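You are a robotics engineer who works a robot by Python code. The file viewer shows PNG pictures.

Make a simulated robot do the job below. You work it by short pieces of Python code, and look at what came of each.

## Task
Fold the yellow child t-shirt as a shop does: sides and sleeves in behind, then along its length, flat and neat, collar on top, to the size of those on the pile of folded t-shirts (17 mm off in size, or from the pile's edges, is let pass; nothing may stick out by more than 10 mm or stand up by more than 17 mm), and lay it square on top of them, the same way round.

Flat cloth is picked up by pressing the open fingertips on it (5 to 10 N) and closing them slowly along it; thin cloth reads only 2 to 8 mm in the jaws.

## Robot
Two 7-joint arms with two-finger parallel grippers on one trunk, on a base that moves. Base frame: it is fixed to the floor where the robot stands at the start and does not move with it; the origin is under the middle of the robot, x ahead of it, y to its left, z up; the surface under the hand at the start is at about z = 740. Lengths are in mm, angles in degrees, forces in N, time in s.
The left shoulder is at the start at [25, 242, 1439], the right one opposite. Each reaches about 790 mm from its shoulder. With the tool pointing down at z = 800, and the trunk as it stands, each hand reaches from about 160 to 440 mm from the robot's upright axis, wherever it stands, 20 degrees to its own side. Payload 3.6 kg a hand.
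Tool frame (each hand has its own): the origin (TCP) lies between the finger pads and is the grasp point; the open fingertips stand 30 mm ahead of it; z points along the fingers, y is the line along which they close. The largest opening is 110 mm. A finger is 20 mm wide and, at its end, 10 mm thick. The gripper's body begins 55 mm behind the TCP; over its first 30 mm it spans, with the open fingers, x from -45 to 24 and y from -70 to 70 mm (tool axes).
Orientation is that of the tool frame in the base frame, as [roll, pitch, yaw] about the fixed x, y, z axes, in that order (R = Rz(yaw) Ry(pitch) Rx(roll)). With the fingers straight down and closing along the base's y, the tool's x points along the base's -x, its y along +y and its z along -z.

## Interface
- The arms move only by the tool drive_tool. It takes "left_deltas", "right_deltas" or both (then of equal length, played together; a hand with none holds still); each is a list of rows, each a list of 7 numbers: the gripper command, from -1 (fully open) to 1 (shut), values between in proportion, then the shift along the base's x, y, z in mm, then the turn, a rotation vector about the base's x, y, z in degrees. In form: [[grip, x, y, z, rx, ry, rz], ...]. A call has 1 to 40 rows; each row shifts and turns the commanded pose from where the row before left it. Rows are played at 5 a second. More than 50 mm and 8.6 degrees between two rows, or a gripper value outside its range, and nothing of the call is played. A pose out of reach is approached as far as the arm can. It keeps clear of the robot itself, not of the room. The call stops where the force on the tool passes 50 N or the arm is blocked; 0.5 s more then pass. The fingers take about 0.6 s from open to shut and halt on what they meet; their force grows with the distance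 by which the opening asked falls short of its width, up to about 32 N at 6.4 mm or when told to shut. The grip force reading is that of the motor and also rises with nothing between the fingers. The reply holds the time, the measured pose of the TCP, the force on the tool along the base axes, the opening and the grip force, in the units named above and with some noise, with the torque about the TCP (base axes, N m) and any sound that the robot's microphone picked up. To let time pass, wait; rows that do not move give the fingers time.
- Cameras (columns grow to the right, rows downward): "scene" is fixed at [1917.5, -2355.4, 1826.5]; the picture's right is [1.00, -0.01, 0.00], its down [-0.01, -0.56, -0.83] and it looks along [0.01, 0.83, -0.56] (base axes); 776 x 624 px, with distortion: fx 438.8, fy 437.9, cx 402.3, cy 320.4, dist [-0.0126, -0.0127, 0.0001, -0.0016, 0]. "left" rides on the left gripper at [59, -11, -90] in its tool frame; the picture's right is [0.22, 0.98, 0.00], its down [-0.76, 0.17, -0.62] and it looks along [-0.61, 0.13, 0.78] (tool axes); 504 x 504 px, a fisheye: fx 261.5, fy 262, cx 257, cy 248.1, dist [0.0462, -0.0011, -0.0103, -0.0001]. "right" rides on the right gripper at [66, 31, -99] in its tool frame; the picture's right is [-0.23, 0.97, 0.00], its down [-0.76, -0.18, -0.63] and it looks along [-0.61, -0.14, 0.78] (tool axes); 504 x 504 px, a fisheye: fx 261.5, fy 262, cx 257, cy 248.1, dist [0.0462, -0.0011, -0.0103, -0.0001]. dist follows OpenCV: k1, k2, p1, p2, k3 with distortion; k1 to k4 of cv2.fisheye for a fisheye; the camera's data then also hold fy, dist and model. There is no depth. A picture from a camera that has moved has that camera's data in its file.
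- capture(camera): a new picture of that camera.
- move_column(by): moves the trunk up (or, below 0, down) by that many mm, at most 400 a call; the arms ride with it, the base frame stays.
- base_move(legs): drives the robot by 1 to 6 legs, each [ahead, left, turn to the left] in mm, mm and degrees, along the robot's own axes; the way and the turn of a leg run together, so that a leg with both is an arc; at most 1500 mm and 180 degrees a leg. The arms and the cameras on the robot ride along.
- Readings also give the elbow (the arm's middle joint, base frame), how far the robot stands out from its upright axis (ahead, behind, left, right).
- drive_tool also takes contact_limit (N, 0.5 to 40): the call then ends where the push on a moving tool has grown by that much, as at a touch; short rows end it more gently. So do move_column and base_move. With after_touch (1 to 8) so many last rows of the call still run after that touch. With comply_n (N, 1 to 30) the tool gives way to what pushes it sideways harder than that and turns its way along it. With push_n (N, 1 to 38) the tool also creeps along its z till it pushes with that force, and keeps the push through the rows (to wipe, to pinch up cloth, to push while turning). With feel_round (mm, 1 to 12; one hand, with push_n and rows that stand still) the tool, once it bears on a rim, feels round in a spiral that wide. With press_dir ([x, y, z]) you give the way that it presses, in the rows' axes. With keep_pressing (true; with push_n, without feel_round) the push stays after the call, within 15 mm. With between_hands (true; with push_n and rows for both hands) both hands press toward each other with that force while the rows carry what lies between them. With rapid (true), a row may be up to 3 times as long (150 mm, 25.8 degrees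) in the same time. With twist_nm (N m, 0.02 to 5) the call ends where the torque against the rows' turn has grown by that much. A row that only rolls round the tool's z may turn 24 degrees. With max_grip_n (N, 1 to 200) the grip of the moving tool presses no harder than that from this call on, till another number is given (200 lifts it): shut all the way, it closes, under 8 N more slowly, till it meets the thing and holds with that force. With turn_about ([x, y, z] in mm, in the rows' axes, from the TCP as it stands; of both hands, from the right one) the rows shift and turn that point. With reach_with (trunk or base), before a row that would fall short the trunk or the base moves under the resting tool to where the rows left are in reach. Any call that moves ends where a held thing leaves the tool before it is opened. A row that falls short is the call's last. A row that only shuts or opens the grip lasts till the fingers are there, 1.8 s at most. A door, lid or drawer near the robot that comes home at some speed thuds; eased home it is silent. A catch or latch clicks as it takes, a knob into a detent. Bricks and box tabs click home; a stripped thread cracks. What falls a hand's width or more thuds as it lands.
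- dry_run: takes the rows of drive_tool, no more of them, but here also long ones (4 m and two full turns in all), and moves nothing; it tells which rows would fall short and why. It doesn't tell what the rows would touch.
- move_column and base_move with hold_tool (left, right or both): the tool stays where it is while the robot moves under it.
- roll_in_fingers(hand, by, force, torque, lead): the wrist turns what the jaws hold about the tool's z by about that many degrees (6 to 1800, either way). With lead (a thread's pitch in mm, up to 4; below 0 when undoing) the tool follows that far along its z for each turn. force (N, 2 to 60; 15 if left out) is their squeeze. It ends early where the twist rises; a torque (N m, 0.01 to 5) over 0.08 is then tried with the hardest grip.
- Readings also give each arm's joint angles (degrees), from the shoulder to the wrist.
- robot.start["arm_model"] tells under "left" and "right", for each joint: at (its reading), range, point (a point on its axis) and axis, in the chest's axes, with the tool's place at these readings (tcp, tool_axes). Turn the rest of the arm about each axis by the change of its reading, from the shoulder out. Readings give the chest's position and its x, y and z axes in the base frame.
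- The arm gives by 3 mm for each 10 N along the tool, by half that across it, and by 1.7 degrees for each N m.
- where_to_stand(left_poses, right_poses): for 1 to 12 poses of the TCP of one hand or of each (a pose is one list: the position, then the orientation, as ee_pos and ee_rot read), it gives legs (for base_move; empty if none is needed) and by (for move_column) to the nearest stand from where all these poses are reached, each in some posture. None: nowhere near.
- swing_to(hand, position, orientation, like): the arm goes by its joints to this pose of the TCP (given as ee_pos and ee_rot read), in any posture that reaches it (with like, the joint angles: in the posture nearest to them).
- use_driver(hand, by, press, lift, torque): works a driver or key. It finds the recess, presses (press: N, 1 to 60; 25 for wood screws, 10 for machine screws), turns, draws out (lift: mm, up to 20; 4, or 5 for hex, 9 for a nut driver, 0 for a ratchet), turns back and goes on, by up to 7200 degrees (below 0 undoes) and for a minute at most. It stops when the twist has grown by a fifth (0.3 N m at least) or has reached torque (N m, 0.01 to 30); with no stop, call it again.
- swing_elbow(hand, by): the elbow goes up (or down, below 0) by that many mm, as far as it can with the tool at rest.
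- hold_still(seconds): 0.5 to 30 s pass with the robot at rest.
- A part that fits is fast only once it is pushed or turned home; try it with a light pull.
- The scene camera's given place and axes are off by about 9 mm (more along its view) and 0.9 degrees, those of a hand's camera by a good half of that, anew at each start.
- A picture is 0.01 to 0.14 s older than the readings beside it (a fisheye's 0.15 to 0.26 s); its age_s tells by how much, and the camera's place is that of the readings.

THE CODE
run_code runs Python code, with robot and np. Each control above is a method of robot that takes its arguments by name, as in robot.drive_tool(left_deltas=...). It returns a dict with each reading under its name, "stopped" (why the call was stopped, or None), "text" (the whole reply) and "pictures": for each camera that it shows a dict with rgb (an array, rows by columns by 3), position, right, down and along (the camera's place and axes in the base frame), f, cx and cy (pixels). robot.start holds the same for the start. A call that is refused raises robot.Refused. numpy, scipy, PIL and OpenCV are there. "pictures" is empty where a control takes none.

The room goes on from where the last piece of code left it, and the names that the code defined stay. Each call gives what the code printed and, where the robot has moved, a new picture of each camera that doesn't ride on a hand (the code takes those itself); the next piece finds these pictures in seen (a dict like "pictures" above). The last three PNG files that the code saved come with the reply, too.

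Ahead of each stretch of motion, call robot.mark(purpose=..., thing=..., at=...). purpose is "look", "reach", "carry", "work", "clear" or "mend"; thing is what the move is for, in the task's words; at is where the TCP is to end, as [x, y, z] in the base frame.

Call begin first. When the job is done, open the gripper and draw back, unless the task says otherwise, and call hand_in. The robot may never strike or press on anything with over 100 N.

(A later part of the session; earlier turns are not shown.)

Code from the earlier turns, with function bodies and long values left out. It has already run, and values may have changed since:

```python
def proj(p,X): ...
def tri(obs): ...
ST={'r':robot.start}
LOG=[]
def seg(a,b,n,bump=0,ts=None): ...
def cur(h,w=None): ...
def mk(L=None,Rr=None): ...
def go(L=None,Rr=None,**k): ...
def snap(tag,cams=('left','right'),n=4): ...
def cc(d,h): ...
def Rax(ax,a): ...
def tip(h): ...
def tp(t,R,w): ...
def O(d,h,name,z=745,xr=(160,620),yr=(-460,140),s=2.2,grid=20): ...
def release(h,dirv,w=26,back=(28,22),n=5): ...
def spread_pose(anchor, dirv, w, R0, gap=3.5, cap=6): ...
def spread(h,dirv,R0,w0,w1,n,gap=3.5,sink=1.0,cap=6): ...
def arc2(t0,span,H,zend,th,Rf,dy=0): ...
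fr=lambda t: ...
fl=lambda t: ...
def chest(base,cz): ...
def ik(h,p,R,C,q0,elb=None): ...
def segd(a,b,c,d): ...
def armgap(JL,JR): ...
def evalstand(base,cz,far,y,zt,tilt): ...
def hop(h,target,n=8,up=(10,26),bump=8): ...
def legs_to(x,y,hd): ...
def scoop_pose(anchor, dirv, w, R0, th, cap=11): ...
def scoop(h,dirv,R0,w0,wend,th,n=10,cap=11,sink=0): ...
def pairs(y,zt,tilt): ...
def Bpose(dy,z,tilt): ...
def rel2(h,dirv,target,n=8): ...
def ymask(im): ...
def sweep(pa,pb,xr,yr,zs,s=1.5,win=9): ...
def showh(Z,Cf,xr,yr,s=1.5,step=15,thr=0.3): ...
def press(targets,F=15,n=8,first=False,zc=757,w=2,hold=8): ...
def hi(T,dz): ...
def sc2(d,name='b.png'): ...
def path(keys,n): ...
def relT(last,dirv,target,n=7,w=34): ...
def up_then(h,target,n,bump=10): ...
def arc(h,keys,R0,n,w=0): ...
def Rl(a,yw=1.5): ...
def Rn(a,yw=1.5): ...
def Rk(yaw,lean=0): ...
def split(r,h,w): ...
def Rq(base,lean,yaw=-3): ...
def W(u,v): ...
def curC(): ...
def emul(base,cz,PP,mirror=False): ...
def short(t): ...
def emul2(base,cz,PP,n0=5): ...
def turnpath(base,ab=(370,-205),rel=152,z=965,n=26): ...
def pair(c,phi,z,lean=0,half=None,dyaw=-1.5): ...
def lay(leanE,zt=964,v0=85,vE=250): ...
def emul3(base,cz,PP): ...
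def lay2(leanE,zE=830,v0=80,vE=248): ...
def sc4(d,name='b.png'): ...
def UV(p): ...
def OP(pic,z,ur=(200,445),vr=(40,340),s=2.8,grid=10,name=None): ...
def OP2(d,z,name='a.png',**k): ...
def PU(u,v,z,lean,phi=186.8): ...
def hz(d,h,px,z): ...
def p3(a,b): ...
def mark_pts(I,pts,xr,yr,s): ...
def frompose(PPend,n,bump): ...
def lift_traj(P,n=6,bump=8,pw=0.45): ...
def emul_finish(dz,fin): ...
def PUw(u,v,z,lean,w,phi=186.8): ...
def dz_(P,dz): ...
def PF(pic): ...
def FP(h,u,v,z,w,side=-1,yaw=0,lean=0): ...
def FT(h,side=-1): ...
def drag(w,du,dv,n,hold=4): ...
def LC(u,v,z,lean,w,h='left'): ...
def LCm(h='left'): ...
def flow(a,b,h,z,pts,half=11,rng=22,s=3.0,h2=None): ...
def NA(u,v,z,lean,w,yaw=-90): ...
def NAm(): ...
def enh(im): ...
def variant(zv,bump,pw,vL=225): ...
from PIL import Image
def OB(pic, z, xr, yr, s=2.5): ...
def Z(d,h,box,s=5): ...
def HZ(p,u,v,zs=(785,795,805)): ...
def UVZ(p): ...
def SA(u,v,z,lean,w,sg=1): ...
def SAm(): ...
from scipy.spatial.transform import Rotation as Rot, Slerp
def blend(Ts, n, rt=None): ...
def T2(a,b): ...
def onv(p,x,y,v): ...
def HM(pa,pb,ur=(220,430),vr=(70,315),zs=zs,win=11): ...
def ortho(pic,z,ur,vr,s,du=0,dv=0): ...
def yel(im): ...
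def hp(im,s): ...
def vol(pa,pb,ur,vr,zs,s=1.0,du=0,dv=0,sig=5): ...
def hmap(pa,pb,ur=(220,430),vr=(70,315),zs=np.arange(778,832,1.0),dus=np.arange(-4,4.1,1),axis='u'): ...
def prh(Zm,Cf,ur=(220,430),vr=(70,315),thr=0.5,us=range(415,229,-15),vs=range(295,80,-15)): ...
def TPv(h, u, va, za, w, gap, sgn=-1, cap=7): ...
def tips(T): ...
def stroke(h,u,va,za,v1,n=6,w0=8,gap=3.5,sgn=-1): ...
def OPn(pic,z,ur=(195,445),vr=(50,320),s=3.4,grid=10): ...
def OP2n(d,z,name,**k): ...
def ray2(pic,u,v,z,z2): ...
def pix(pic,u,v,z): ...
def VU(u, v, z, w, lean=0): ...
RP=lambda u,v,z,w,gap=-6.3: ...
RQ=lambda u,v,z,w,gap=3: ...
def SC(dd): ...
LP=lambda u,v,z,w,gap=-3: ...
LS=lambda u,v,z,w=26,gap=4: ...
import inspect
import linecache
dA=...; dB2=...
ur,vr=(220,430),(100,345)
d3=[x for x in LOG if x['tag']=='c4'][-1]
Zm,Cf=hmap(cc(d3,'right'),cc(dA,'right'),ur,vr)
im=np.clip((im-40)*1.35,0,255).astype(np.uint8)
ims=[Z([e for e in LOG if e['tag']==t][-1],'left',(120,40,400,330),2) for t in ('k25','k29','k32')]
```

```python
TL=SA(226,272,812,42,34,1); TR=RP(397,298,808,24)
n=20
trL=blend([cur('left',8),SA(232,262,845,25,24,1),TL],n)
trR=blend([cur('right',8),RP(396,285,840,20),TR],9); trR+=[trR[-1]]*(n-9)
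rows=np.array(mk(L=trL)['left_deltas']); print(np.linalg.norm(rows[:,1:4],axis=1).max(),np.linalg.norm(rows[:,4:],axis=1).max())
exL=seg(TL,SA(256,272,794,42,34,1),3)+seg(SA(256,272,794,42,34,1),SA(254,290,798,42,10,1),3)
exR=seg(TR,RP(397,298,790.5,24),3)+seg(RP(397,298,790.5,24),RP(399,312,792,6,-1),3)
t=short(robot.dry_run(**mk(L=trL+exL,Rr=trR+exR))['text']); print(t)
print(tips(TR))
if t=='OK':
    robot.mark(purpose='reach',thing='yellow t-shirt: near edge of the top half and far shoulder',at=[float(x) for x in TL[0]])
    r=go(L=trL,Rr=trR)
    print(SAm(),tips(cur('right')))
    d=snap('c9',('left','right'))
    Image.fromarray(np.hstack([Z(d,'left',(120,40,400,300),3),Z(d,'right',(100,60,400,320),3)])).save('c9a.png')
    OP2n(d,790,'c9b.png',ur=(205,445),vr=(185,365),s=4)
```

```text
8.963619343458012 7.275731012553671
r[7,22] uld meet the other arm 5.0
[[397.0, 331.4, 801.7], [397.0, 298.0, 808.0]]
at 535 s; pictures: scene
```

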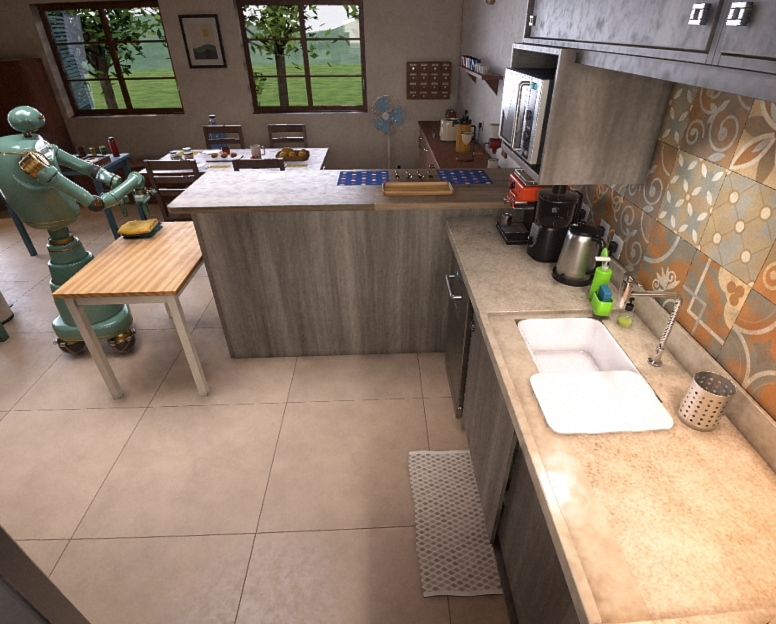

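```python
print(robot.dry_run(**mk(L=trL+exL,Rr=trR+exR))['text'][:900])
print(ST['r']['left_elbow'],ST['r']['right_elbow'])
for lean,v in ((42,272),(48,272),(42,285)):
    TL=SA(226,v,812,lean,34,1)
    trL=blend([cur('left',8),SA(226,v-8,845,30,24,1),TL],n)
    for dl in (0,6,11):
        c=cur('right',8); trR=[c]*dl+blend([c,RP(396,285,840,20),TR],9); trR+=[trR[-1]]*(n-len(trR))
        exL=seg(TL,SA(256,v,794,lean,34,1),3)+seg(SA(256,v,794,lean,34,1),SA(254,v+18,798,lean,10,1),3)
        print(lean,v,dl,short(robot.dry_run(**mk(L=trL+exL,Rr=trR+exR))['text']))
```

```text
right hand would fall short: row 7, 22 (row 7: the arm would meet the other arm; short by 5.0 mm and 0.0 degrees; another posture of the arm reaches the last pose; with reach_with the robot looks for a place from which the rows are in reach)
[16.0, 466.1, 1072.8] [227.0, 42.1, 1016.1]
42 272 0 r[22,25] the arm is stretched 8.0
42 272 6 r[22] (1 is at the shoulder) 8.0
42 272 11 r[21,22] (1 is at the shoulder) 4.0
48 272 0 r[22,25] (1 is at the shoulder) 8.0
48 272 6 r[22,23] (1 is at the shoulder) 8.0
48 272 11 r[21,22] (1 is at the shoulder) 4.0
42 285 0 r[21,22] (1 is at the shoulder) 4.0
42 285 6 r[22] (1 is at the shoulder) 8.0
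42 285 11 r[21,22] (1 is at the shoulder) 4.0
at 535 s; pictures: scene
```

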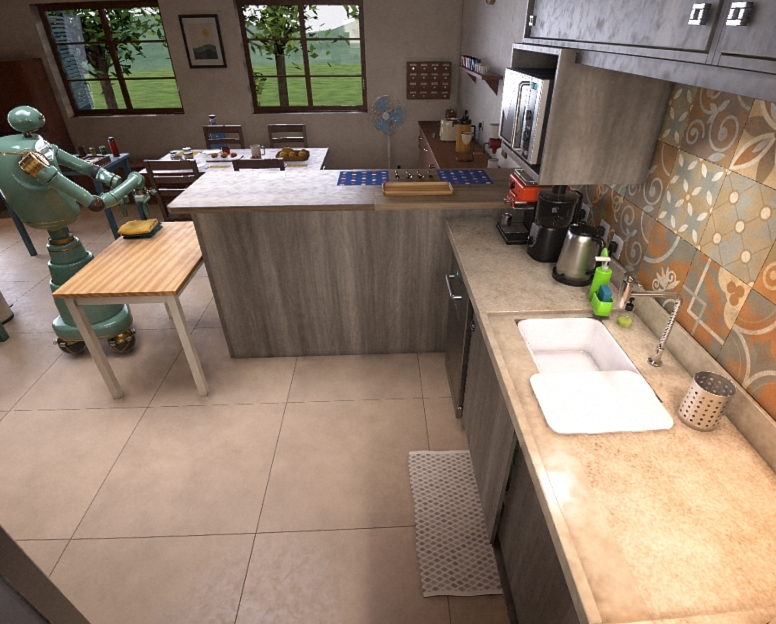

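```python
print(ST['r']['trunk travel left (down, up)'],ST['r']['stands out'],ST['r']['chest axes'])
def P6(T): return [float(x) for x in T[0]]+[float(x) for x in Rot.from_matrix(T[1]).as_euler('xyz',degrees=True)]
TL=SA(226,272,812,42,34,1)
print(robot.where_to_stand(left_poses=[P6(TL),P6(SA(256,290,794,42,34,1))],right_poses=[P6(RP(397,298,790.5,24)),P6(RP(399,312,792,6,-1))])['text'][:300])
trL=blend([cur('left',8),SA(226,264,845,30,24,1),TL],n)
for u,v,g,w in ((397,298,-6.3,24),(395,296,-5,24),(393,294,-5,28),(397,298,-4,22)):
    TR=RP(u,v,806,w,g)
    c=cur('right',8); trR=[c]*8+blend([c,RP(u,v-10,835,20,g/2),TR],10); trR+=[trR[-1]]*(n-len(trR))
    exR=seg(TR,RP(u,v,790.5,w,g),6)+seg(RP(u,v,790.5,w,g),RP(u+2,v+14,792,6,-1),8)
    exL=seg(TL,SA(256,272,794,42,34,1),6)+seg(SA(256,272,794,42,34,1),SA(254,290,798,42,10,1),8)
    print(u,v,g,robot.dry_run(**mk(L=trL+exL,Rr=trR+exR))['text'][:200])
```

```text
[-375.0, 388.0] [580.0, 300.0, 300.0, 310.0] [[0.8355, 0.5422, -0.0889], [-0.5444, 0.8388, 0.0], [0.0746, 0.0484, 0.996]]
legs: [[-75.0, 75.0, 0.0]]
by: -300.0
397 298 -6.3 right hand would fall short: row 22, 24 (row 22: the arm is stretched; short by 4.0 mm and 0.0 degrees; another posture of the arm reaches the last pose; with reach_with the robot looks for a place fr
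395 296 -5 every row is in reach
393 294 -5 every row is in reach
397 298 -4 every row is in reach
at 535 s; pictures: scene
```

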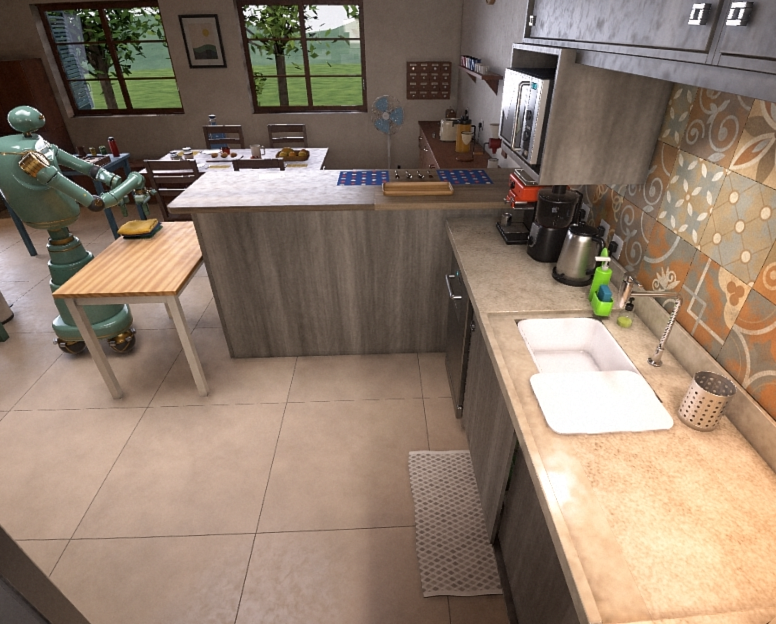

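```python
TR=RP(395,296,806,25,-5)
c=cur('right',8); trR=[c]*8+blend([c,RP(395,286,835,20,-2.5),TR],10); trR+=[trR[-1]]*(n-len(trR))
t=short(robot.dry_run(**mk(L=trL,Rr=trR))['text']); print(t)
if t=='OK':
    robot.mark(purpose='reach',thing='yellow t-shirt: near edge of the top half and far shoulder',at=[float(x) for x in TL[0]])
    r=go(L=trL,Rr=trR)
    print(SAm(),tips(cur('right')))
    d=snap('c9',('left','right'))
    Image.fromarray(np.hstack([Z(d,'left',(120,40,400,300),3),Z(d,'right',(100,60,400,320),3)])).save('c9a.png')
    OP2n(d,790,'c9b.png',ur=(205,445),vr=(185,365),s=4)
```

```text
OK
stopped: None
left [176.5 300.9 845.5] [138.5   0.2  98.2] F [0.  0.2 0.2] w 34.2 gf 0.0 q [  55.   23. -108.  115.   25.  -88.   24.]
right [345.1 371.5 833.2] [171.6  -0.2   8.1] F [ 0.8  0.4 -0.2] w 24.4 gf 0.0 q [ 54. -20. -20.  31. 143. 108.  18.]
base [-108.9, 104.2, 33.0] chest [-81.5, 121.3, 1261.9] t 540.0
(array([225.2, 272.1, 811.7]), array([250.8, 272.2, 834.4])) [[395.3, 330.4, 801.0], [395.1, 296.4, 806.0]]
at 540 s; pictures: scene, c9a.png, c9b.png
```

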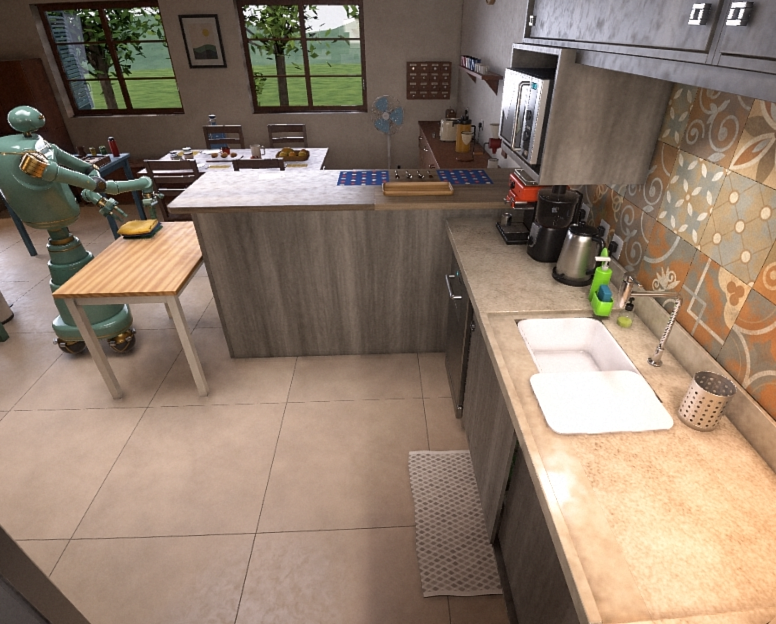

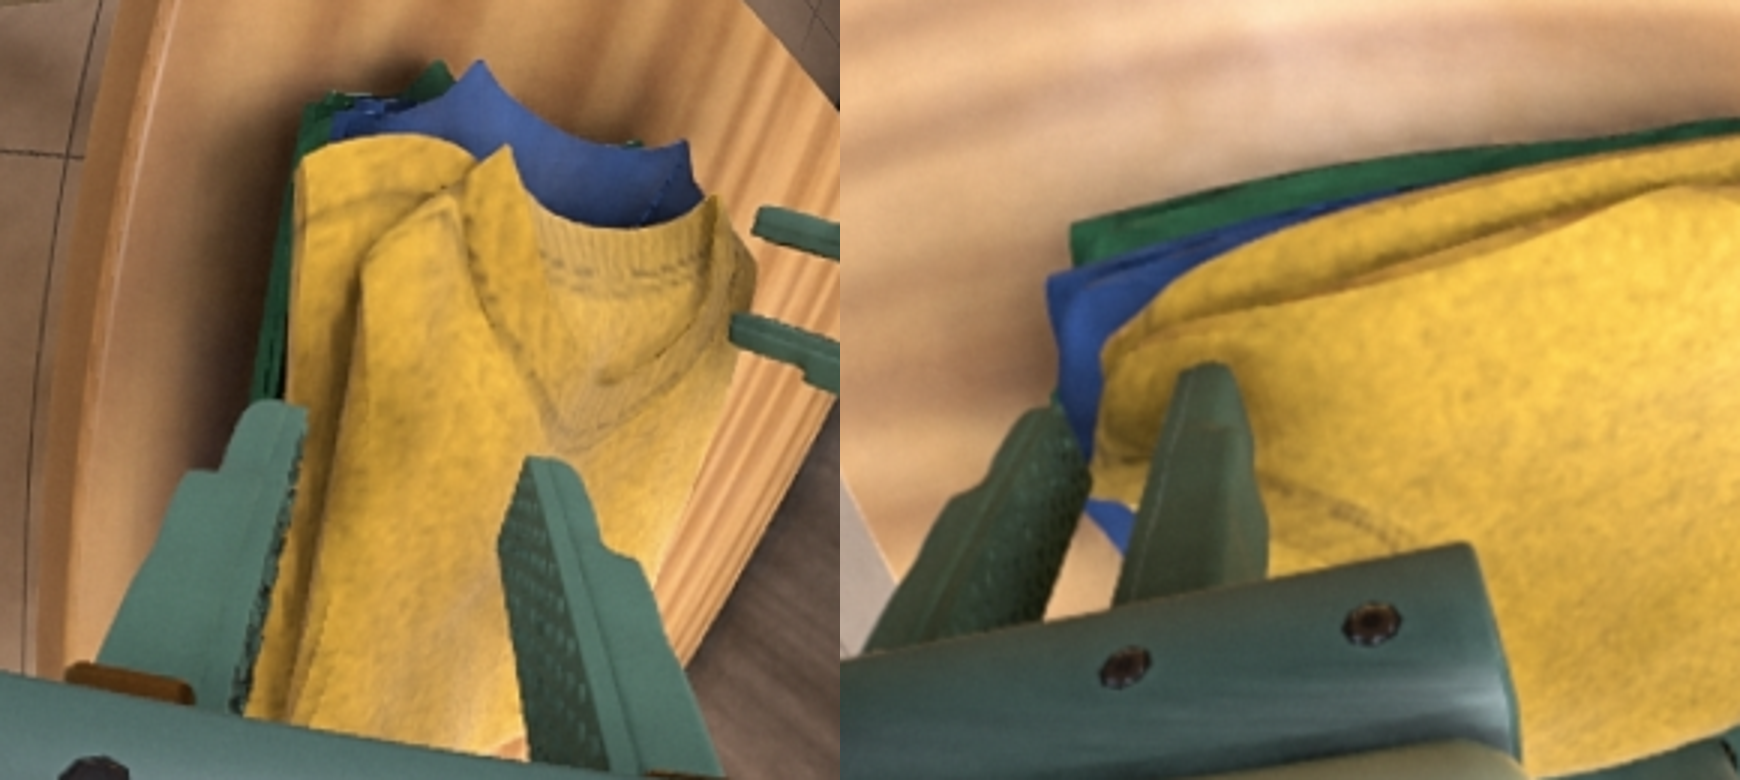

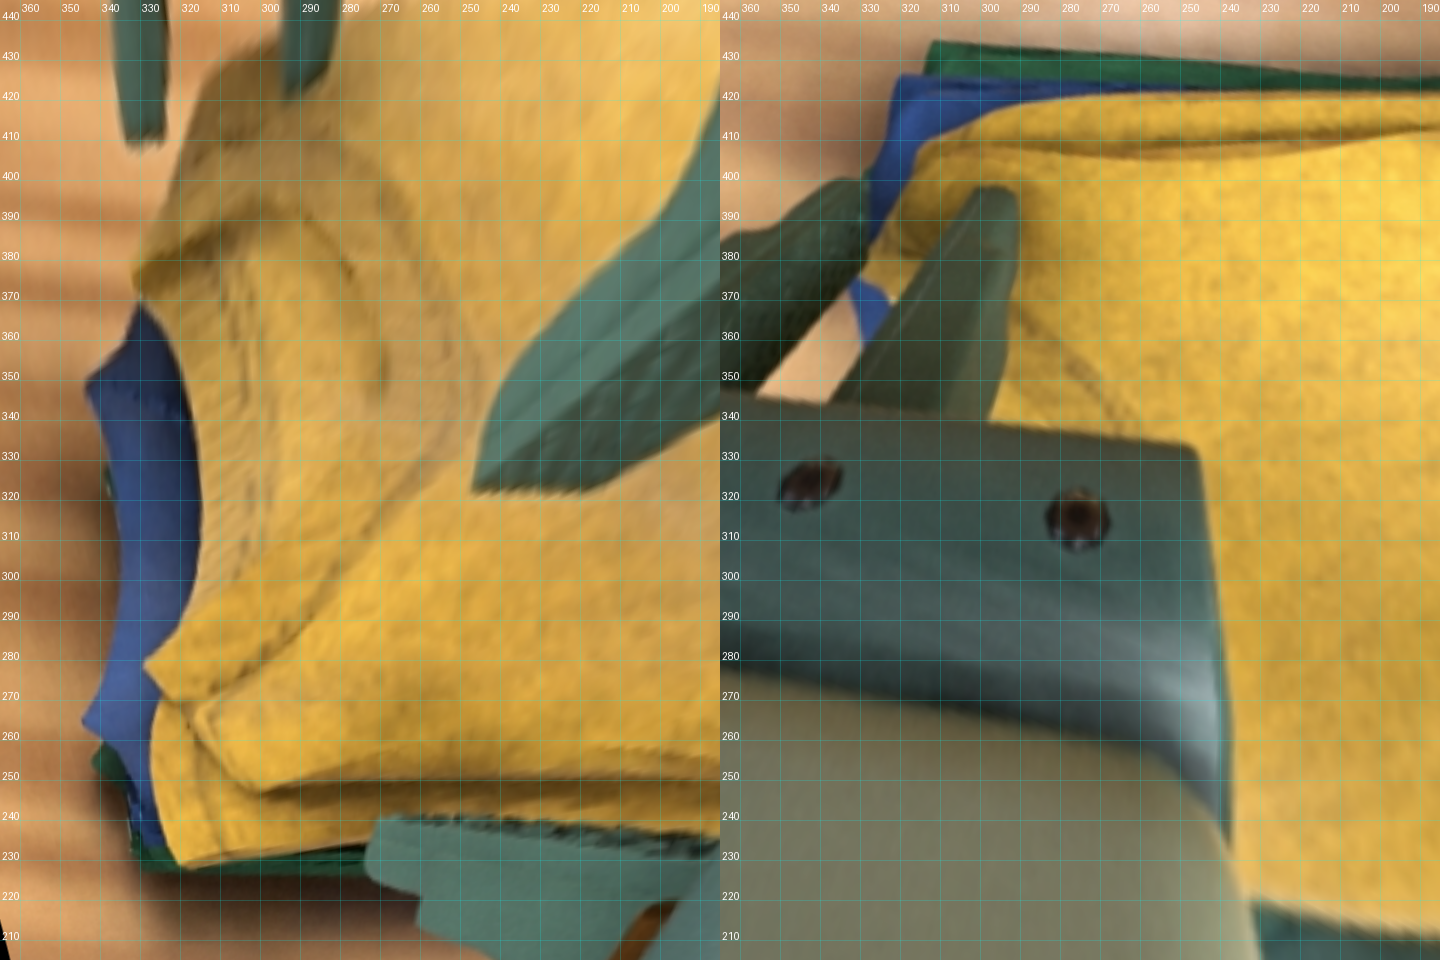

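```python
p9=cc(d,'left'); p5=cc(dA,'left'); p6=cc(dB2,'left')
def PX(p,u,v,z): return proj(p,np.r_[W(u,v)[:2],z])
def T3(obs):
    X,e=tri([(p,*PX(p,u,v,z)) for p,u,v,z in obs]); return np.round(UVZ(X),1),[x.tolist() for x in e]
print(UVZ(p9['position']))
print('hem corner',T3([(p9,228,318,790),(p5,232,313.5,800),(p6,231,308.5,800)]))
print('shoulder c',T3([(p9,247.5,300,790),(p5,242.6,297,800),(p6,242,295,800)]))
print('shoulder base',T3([(p9,266,317,790),(p5,262,312.5,800),(p6,261,309.5,800)]))
print('near tip',T3([(p9,279,329.3,790),(p5,275.5,326,795),(p6,275.5,324.5,795)]))
print('blue tip',T3([(p9,264.7,344.7,790),(p5,274,335.7,795),(p6,273.5,329.5,795)]))
# edges along v: intersect the two planes in the (u,z) cut
def cut(obs):
    A=[];b=[]
    for p,u,z in obs:
        C=UVZ(p['position']); dd=np.array([u-C[0],z-C[2]]); nn=np.array([-dd[1],dd[0]])/np.linalg.norm(dd); A.append(nn); b.append(nn@np.array([u,z]))
    return np.round(np.linalg.lstsq(np.array(A),np.array(b),rcond=None)[0],1)
print('top edge underside v275',cut([(p9,250,790),(p5,244,800)]))
print('lower edge v285',cut([(p9,233.5,790),(p5,233.3,800)]))
```

```text
[146.1 334.4 906. ]
hem corner (array([233.5, 317.1, 782.3]), [[0.2, -0.3], [-0.2, -0.7], [-0.1, 0.5]])
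shoulder c (array([244.4, 299.1, 791.6]), [[-2.7, 2.3], [1.4, 0.9], [0.4, 1.4]])
shoulder base (array([265.2, 315.6, 789.2]), [[-2.4, 1.7], [1.1, 0.4], [0.4, 1.5]])
near tip (array([277.9, 328.2, 789.7]), [[-1.9, 1.3], [0.7, 0.8], [0.6, 0.7]])
blue tip (array([283.1, 345. , 770.4]), [[-2.2, 1.5], [0.8, 0.7], [0.6, 1.0]])
top edge underside v275 [244.8 795.8]
lower edge v285 [234.7 788.4]
at 540 s; pictures: none, as the robot has not moved
```

```python
K=[cur('left',34),SA(237,272,800,42,34,1),SA(243,272,796,42,34,1),SA(250,272,794,42,34,1),SA(257,272,793.6,42,34,1)]
trL=blend(K,11)
trR=seg(cur('right',25),RP(395,297,791,25,-5.8),8); trR+=[trR[-1]]*3
t=short(robot.dry_run(**mk(L=trL,Rr=trR))['text']); print(t)
if t=='OK':
    robot.mark(purpose='reach',thing='yellow t-shirt: near edge of the top half and far shoulder',at=[float(x) for x in K[-1][0]])
    r=go(L=trL,Rr=trR)
    print(SAm(),tips(cur('right')))
    d=snap('c10',('left','right'))
    Image.fromarray(np.hstack([Z(d,'left',(120,40,400,300),3),Z(d,'right',(100,60,400,320),3)])).save('c10a.png')
    OP2n(d,790,'c10b.png',ur=(205,445),vr=(185,365),s=4)
```

```text
OK
stopped: None
left [207.7 304.9 827.7] [137.9  -0.2  98.3] F [-0.3  0.2  0.3] w 34.2 gf 0.0 q [  56.   20. -108.  106.   23.  -81.   22.]
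right [342.9 372.  819.6] [170.4  -0.1   8.4] F [2.4 0.8 2.3] w 24.4 gf 0.1 q [ 63. -23. -17.   9. 149.  92.  26.]
base [-108.9, 104.2, 33.0] chest [-81.9, 120.8, 1262.7] t 542.5
(array([257. , 271.8, 794. ]), array([282.3, 271.8, 816.9])) [[393.0, 330.6, 787.2], [393.1, 296.6, 792.9]]
at 543 s; pictures: scene, c10a.png, c10b.png
```

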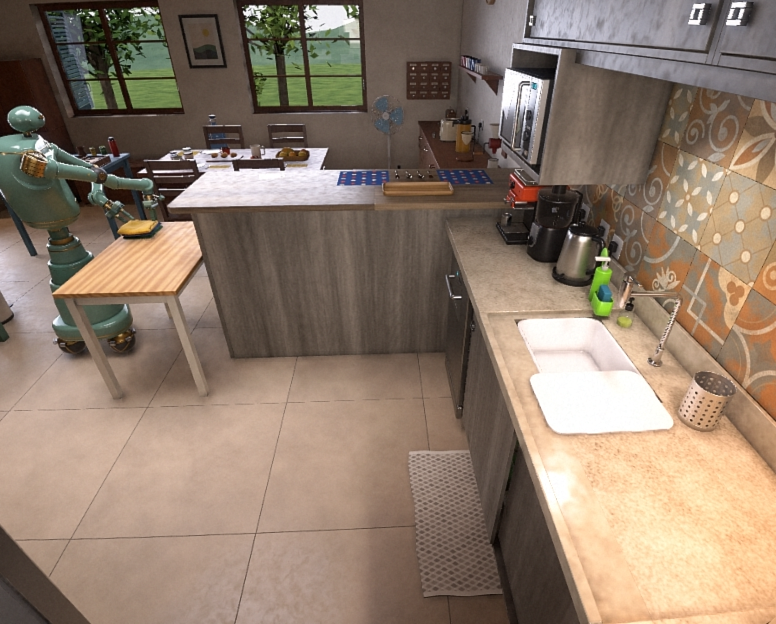

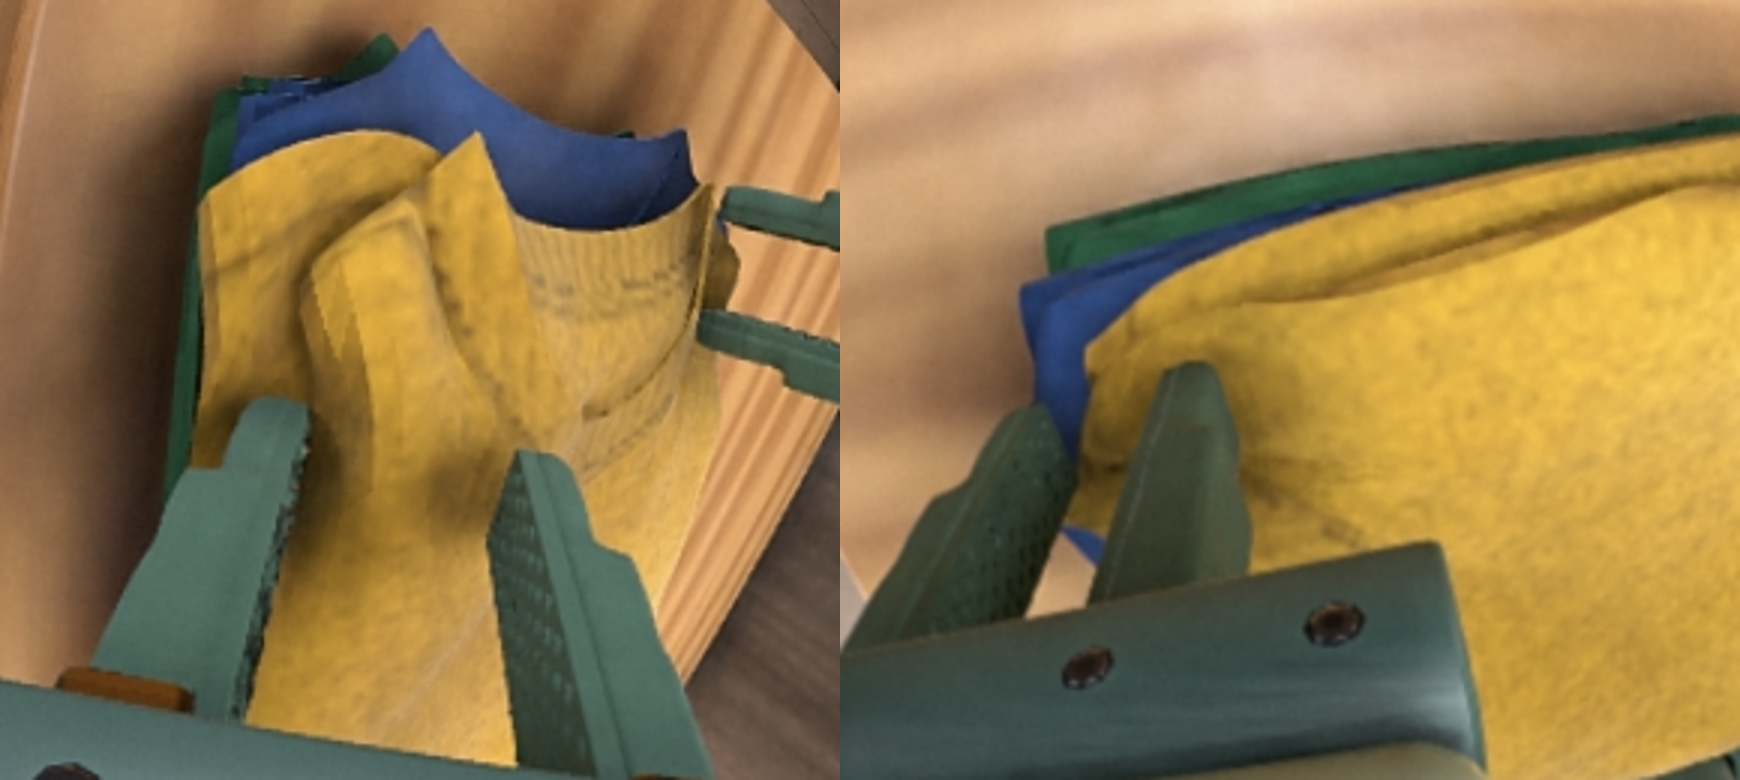

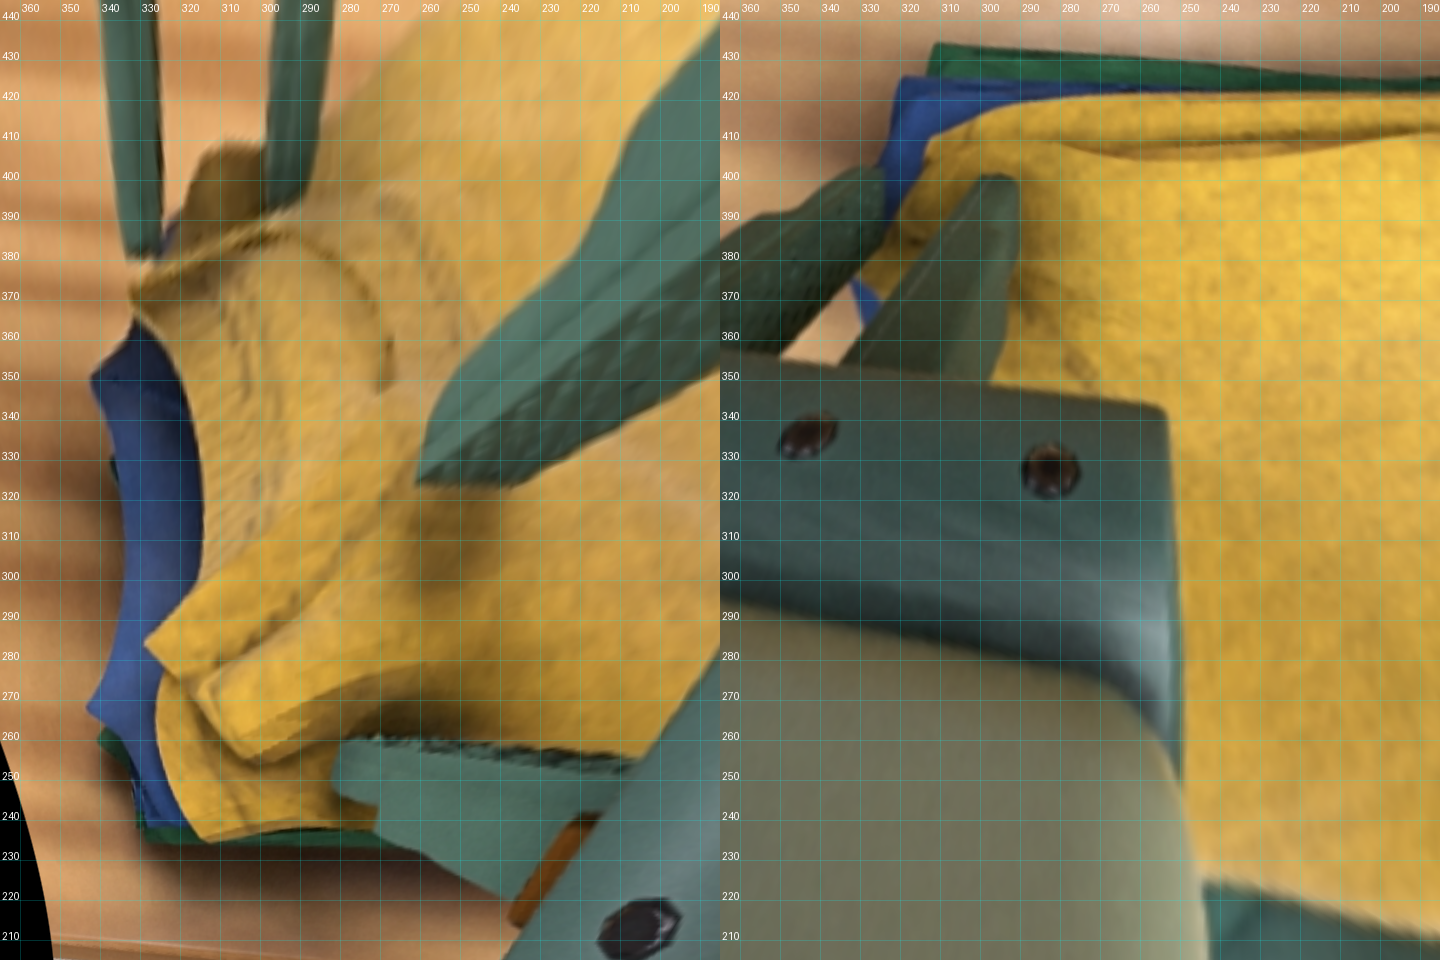

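```python
RP2=lambda u,v,z,w,cap=9.5: TPv('right',u,v,z,w,-6.3,sgn=1,cap=cap)
trL=[SA(257,272,793.6-1.6*k/3,42-14*k/3,34,1) for k in (1,2,3)]+[SA(257,272,792,28,w,1) for w in (29,24,19,15,11,8,7)]
trR=[RP2(393.5,297,792,w) for w in (23,21,19,17,15,13,11,9,7,6)]
t=short(robot.dry_run(**mk(L=trL,Rr=trR))['text']); print(t)
if t=='OK':
    robot.mark(purpose='work',thing='yellow t-shirt: pinch both shoulders',at=[float(x) for x in trL[-1][0]])
    r=go(L=trL,Rr=trR)
    print(SAm(),tips(cur('right')))
    d=snap('c11',('left','right'))
    Image.fromarray(np.hstack([Z(d,'left',(120,40,400,300),3),Z(d,'right',(100,60,400,320),3)])).save('c11a.png')
```

```text
r[1] (1 is at the shoulder) 3.0
at 543 s; pictures: scene
```

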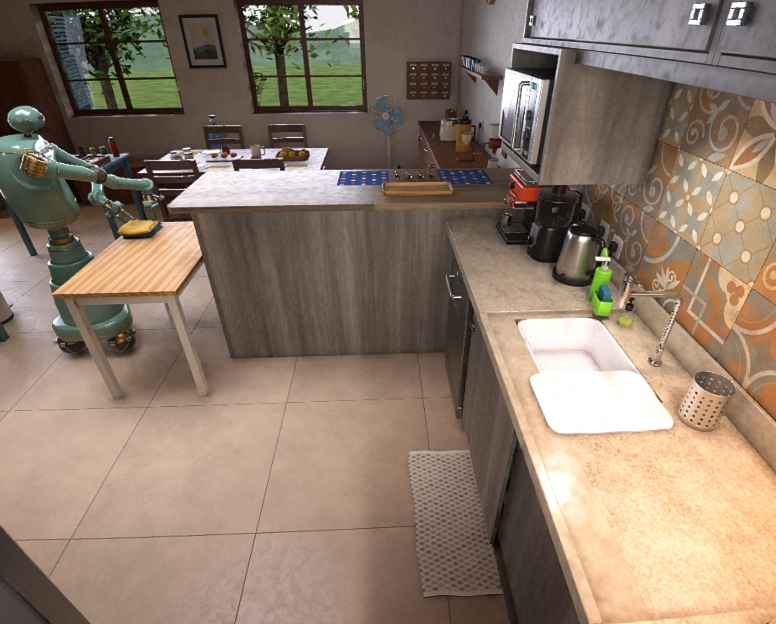

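```python
for caps in ([9]*10,[8.8,8.4,8,8,8,8,8,8,8,8]):
    trR=[RP2(393,296.6,792.2,w,c_) for w,c_ in zip((22,20,18,16,14,12,10,8,7,6),caps)]
    print(short(robot.dry_run(**mk(L=trL,Rr=trR))['text']),[tips(x) for x in trR[::3]])
```

```text
OK [[[393.0, 328.2, 787.2], [393.0, 296.6, 792.2]], [[393.0, 322.3, 788.1], [393.0, 296.6, 792.2]], [[393.0, 316.4, 789.1], [393.0, 296.6, 792.2]], [[393.0, 312.4, 789.7], [393.0, 296.6, 792.2]]]
OK [[[393.0, 328.2, 787.3], [393.0, 296.6, 792.2]], [[393.0, 322.3, 788.6], [393.0, 296.6, 792.2]], [[393.0, 316.4, 789.4], [393.0, 296.6, 792.2]], [[393.0, 312.4, 790.0], [393.0, 296.6, 792.2]]]
at 543 s; pictures: scene
```

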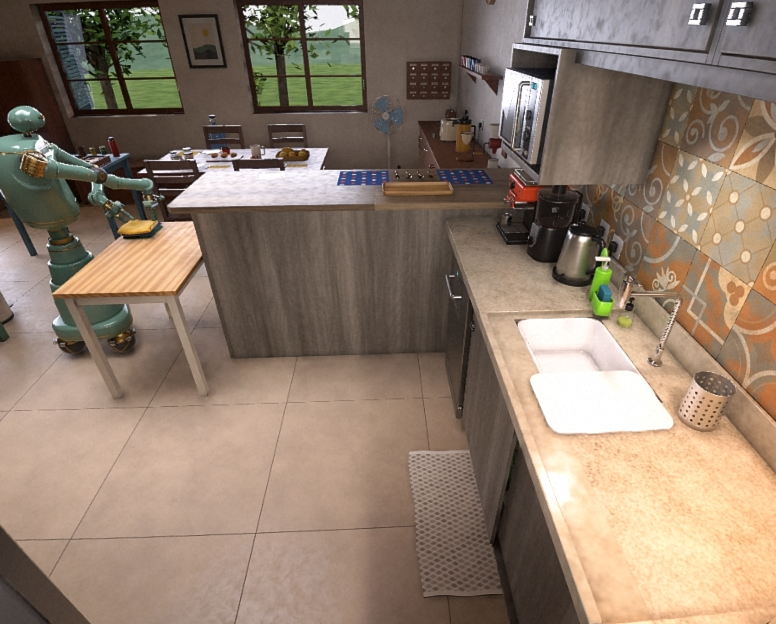

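```python
trR=[RP2(393,296.6,791.9,w,9) for w in (22,20,18,16,14,12,10,8,6,5.5)]
robot.mark(purpose='work',thing='yellow t-shirt: pinch both shoulders',at=[float(x) for x in trL[-1][0]])
r=go(L=trL,Rr=trR)
print(SAm(),tips(cur('right')))
d=snap('c11',('left','right'))
Image.fromarray(np.hstack([Z(d,'left',(120,40,400,300),3),Z(d,'right',(100,60,400,320),3)])).save('c11a.png')
```

```text
stopped: None
left [204.8 304.5 820.3] [152.1   0.3  98.4] F [1.7 0.9 1.8] w 7.6 gf 5.0 q [  61.   18. -106.  104.   45.  -80.   14.]
right [344.9 364.2 820.3] [171.2   0.3   8.1] F [-0.1  1.8  3.1] w 5.6 gf 0.0 q [ 53. -20. -20.  29. 144. 105.  19.]
base [-108.9, 104.2, 33.0] chest [-82.0, 121.1, 1262.6] t 545.7
(array([257.3, 271.6, 792. ]), array([264. , 271.6, 795.6])) [[393.7, 313.7, 789.5], [393.7, 298.3, 791.8]]
at 546 s; pictures: scene, c11a.png
```

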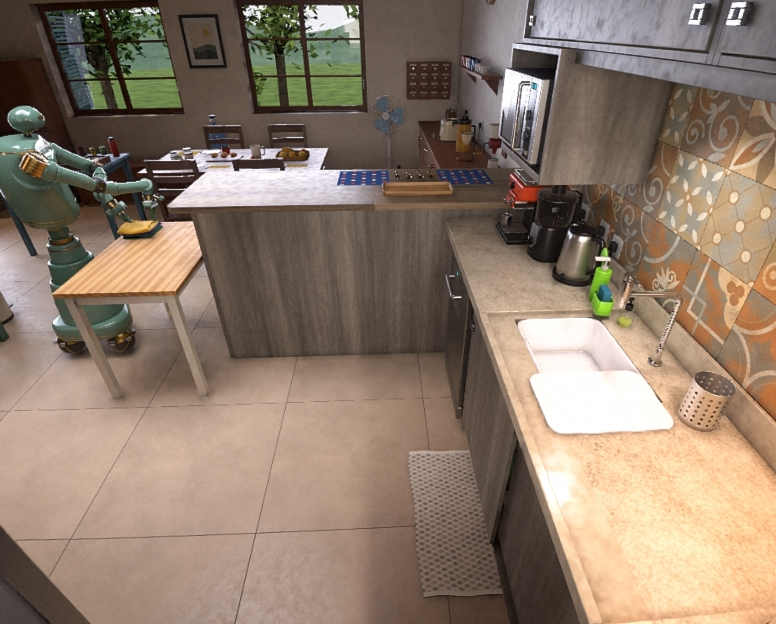

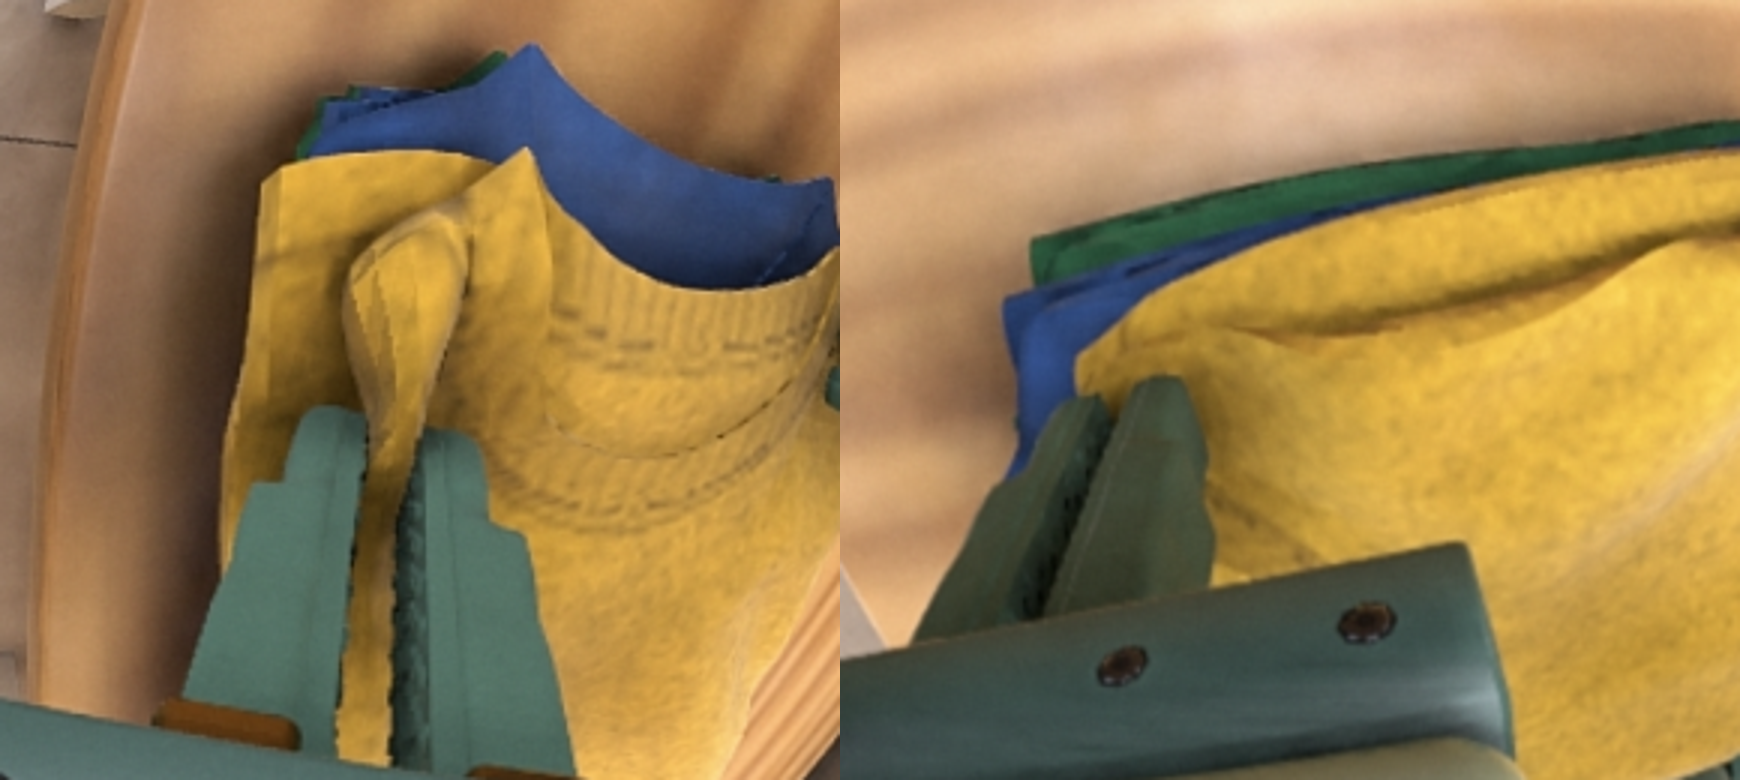

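```python
OP2n(d,792,'c11b.png',ur=(205,445),vr=(145,365),s=4)
```

```text
at 546 s; pictures: c11b.png
```

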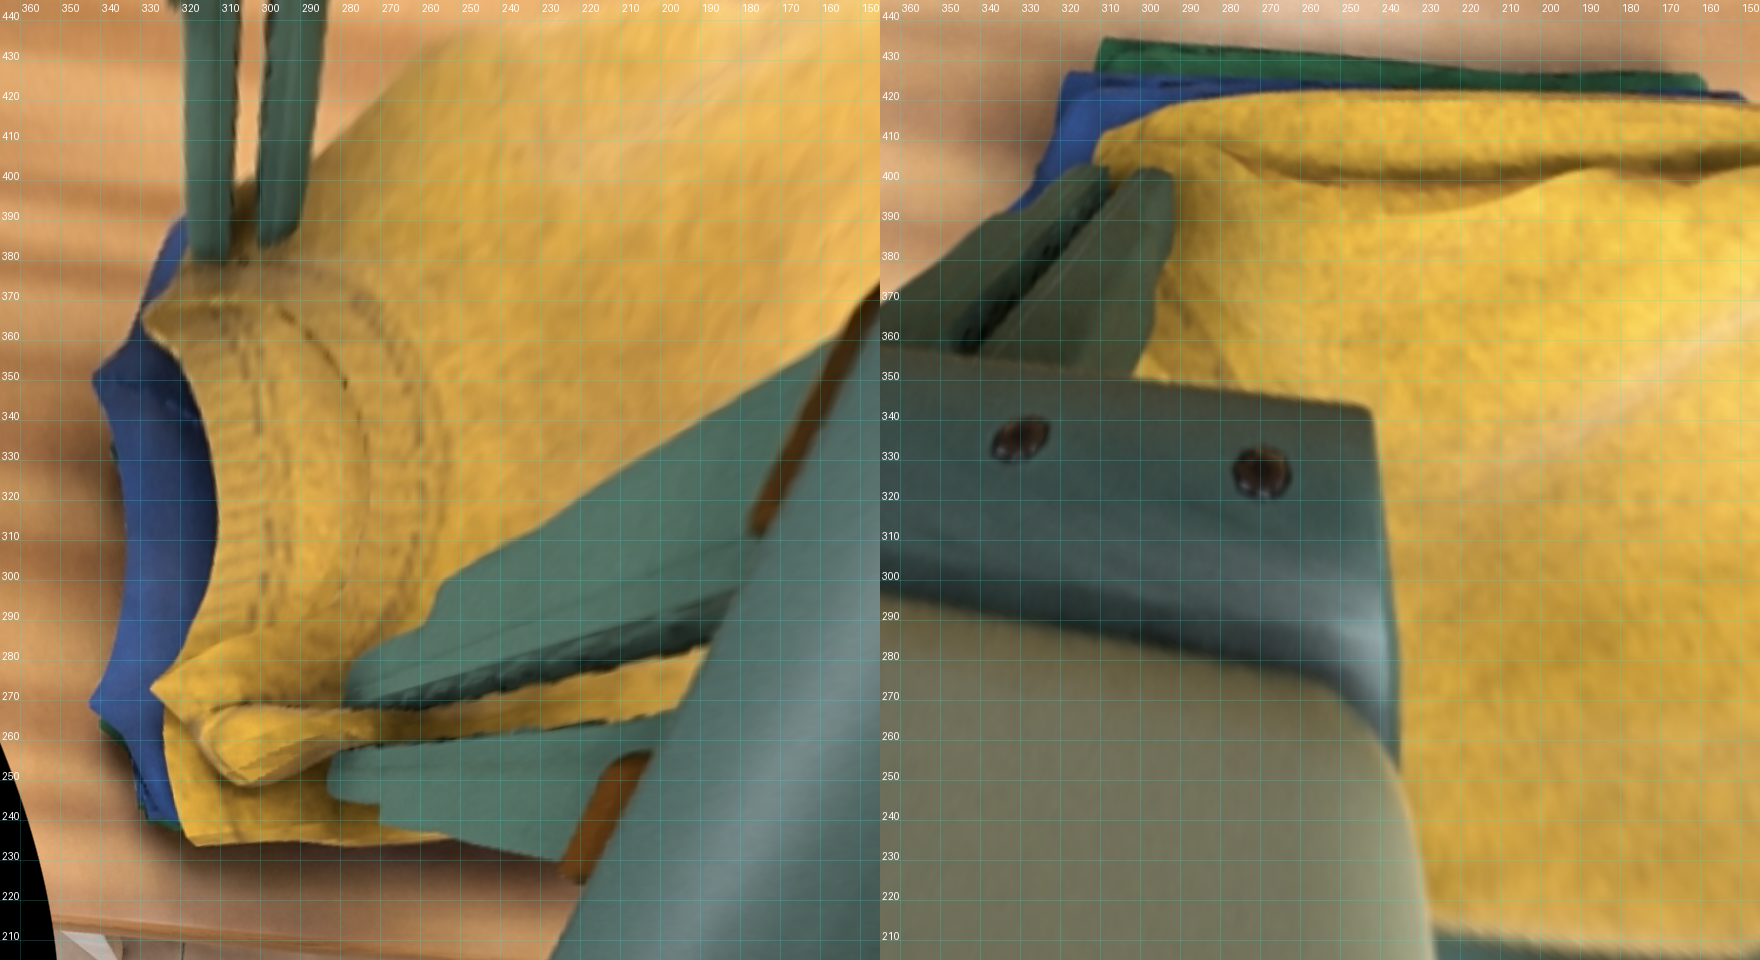

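```python
n=7
TL=SA(262,280,796.5,28,7.6,1); TL=(TL[0],TL[1],6.8)
M=SA(259,272.5,796,28,7.6,1); M=(M[0],M[1],6.8)
trL=seg(cur('left',6.8),M,2)+seg(M,TL,n-2,ts=np.arange(1,n-1)/(n-2))
M=RP2(393.7,298.3,791.0,5.6,8); TR=RP2(396,306.3,790.8,5.6,7)
trR=seg(cur('right',5.6),M,2)+seg(M,TR,n-2,ts=np.arange(1,n-1)/(n-2))
t=short(robot.dry_run(**mk(L=trL,Rr=trR))['text']); print(t)
if t=='OK':
    robot.mark(purpose='work',thing='yellow t-shirt: draw the top half toward the collar end',at=[float(x) for x in TL[0]])
    r=go(L=trL,Rr=trR)
    print(SAm(),tips(cur('right')))
    d=snap('c12',('left','right','scene'))
    OP2n(d,792,'c12b.png',ur=(205,445),vr=(145,365),s=4); sc4(d,'c12c.png')
```

```text
OK
stopped: None
left [208.  313.2 824. ] [151.9  -0.2  98.4] F [ 0.7 -0.3  0.7] w 7.3 gf 4.7 q [  62.   18. -106.  104.   45.  -80.   13.]
right [346.3 370.2 819.5] [172.3   0.    8.5] F [ 0.1 -1.2  3.5] w 6.2 gf 0.9 q [ 55. -20. -18.  25. 146. 101.  21.]
base [-108.9, 104.2, 33.0] chest [-82.1, 120.7, 1262.6] t 547.4
(array([261.9, 280. , 795.8]), array([268.4, 280. , 799.3])) [[396.1, 320.3, 788.7], [396.2, 304.3, 790.9]]
at 547 s; pictures: scene, c12b.png, c12c.png
```

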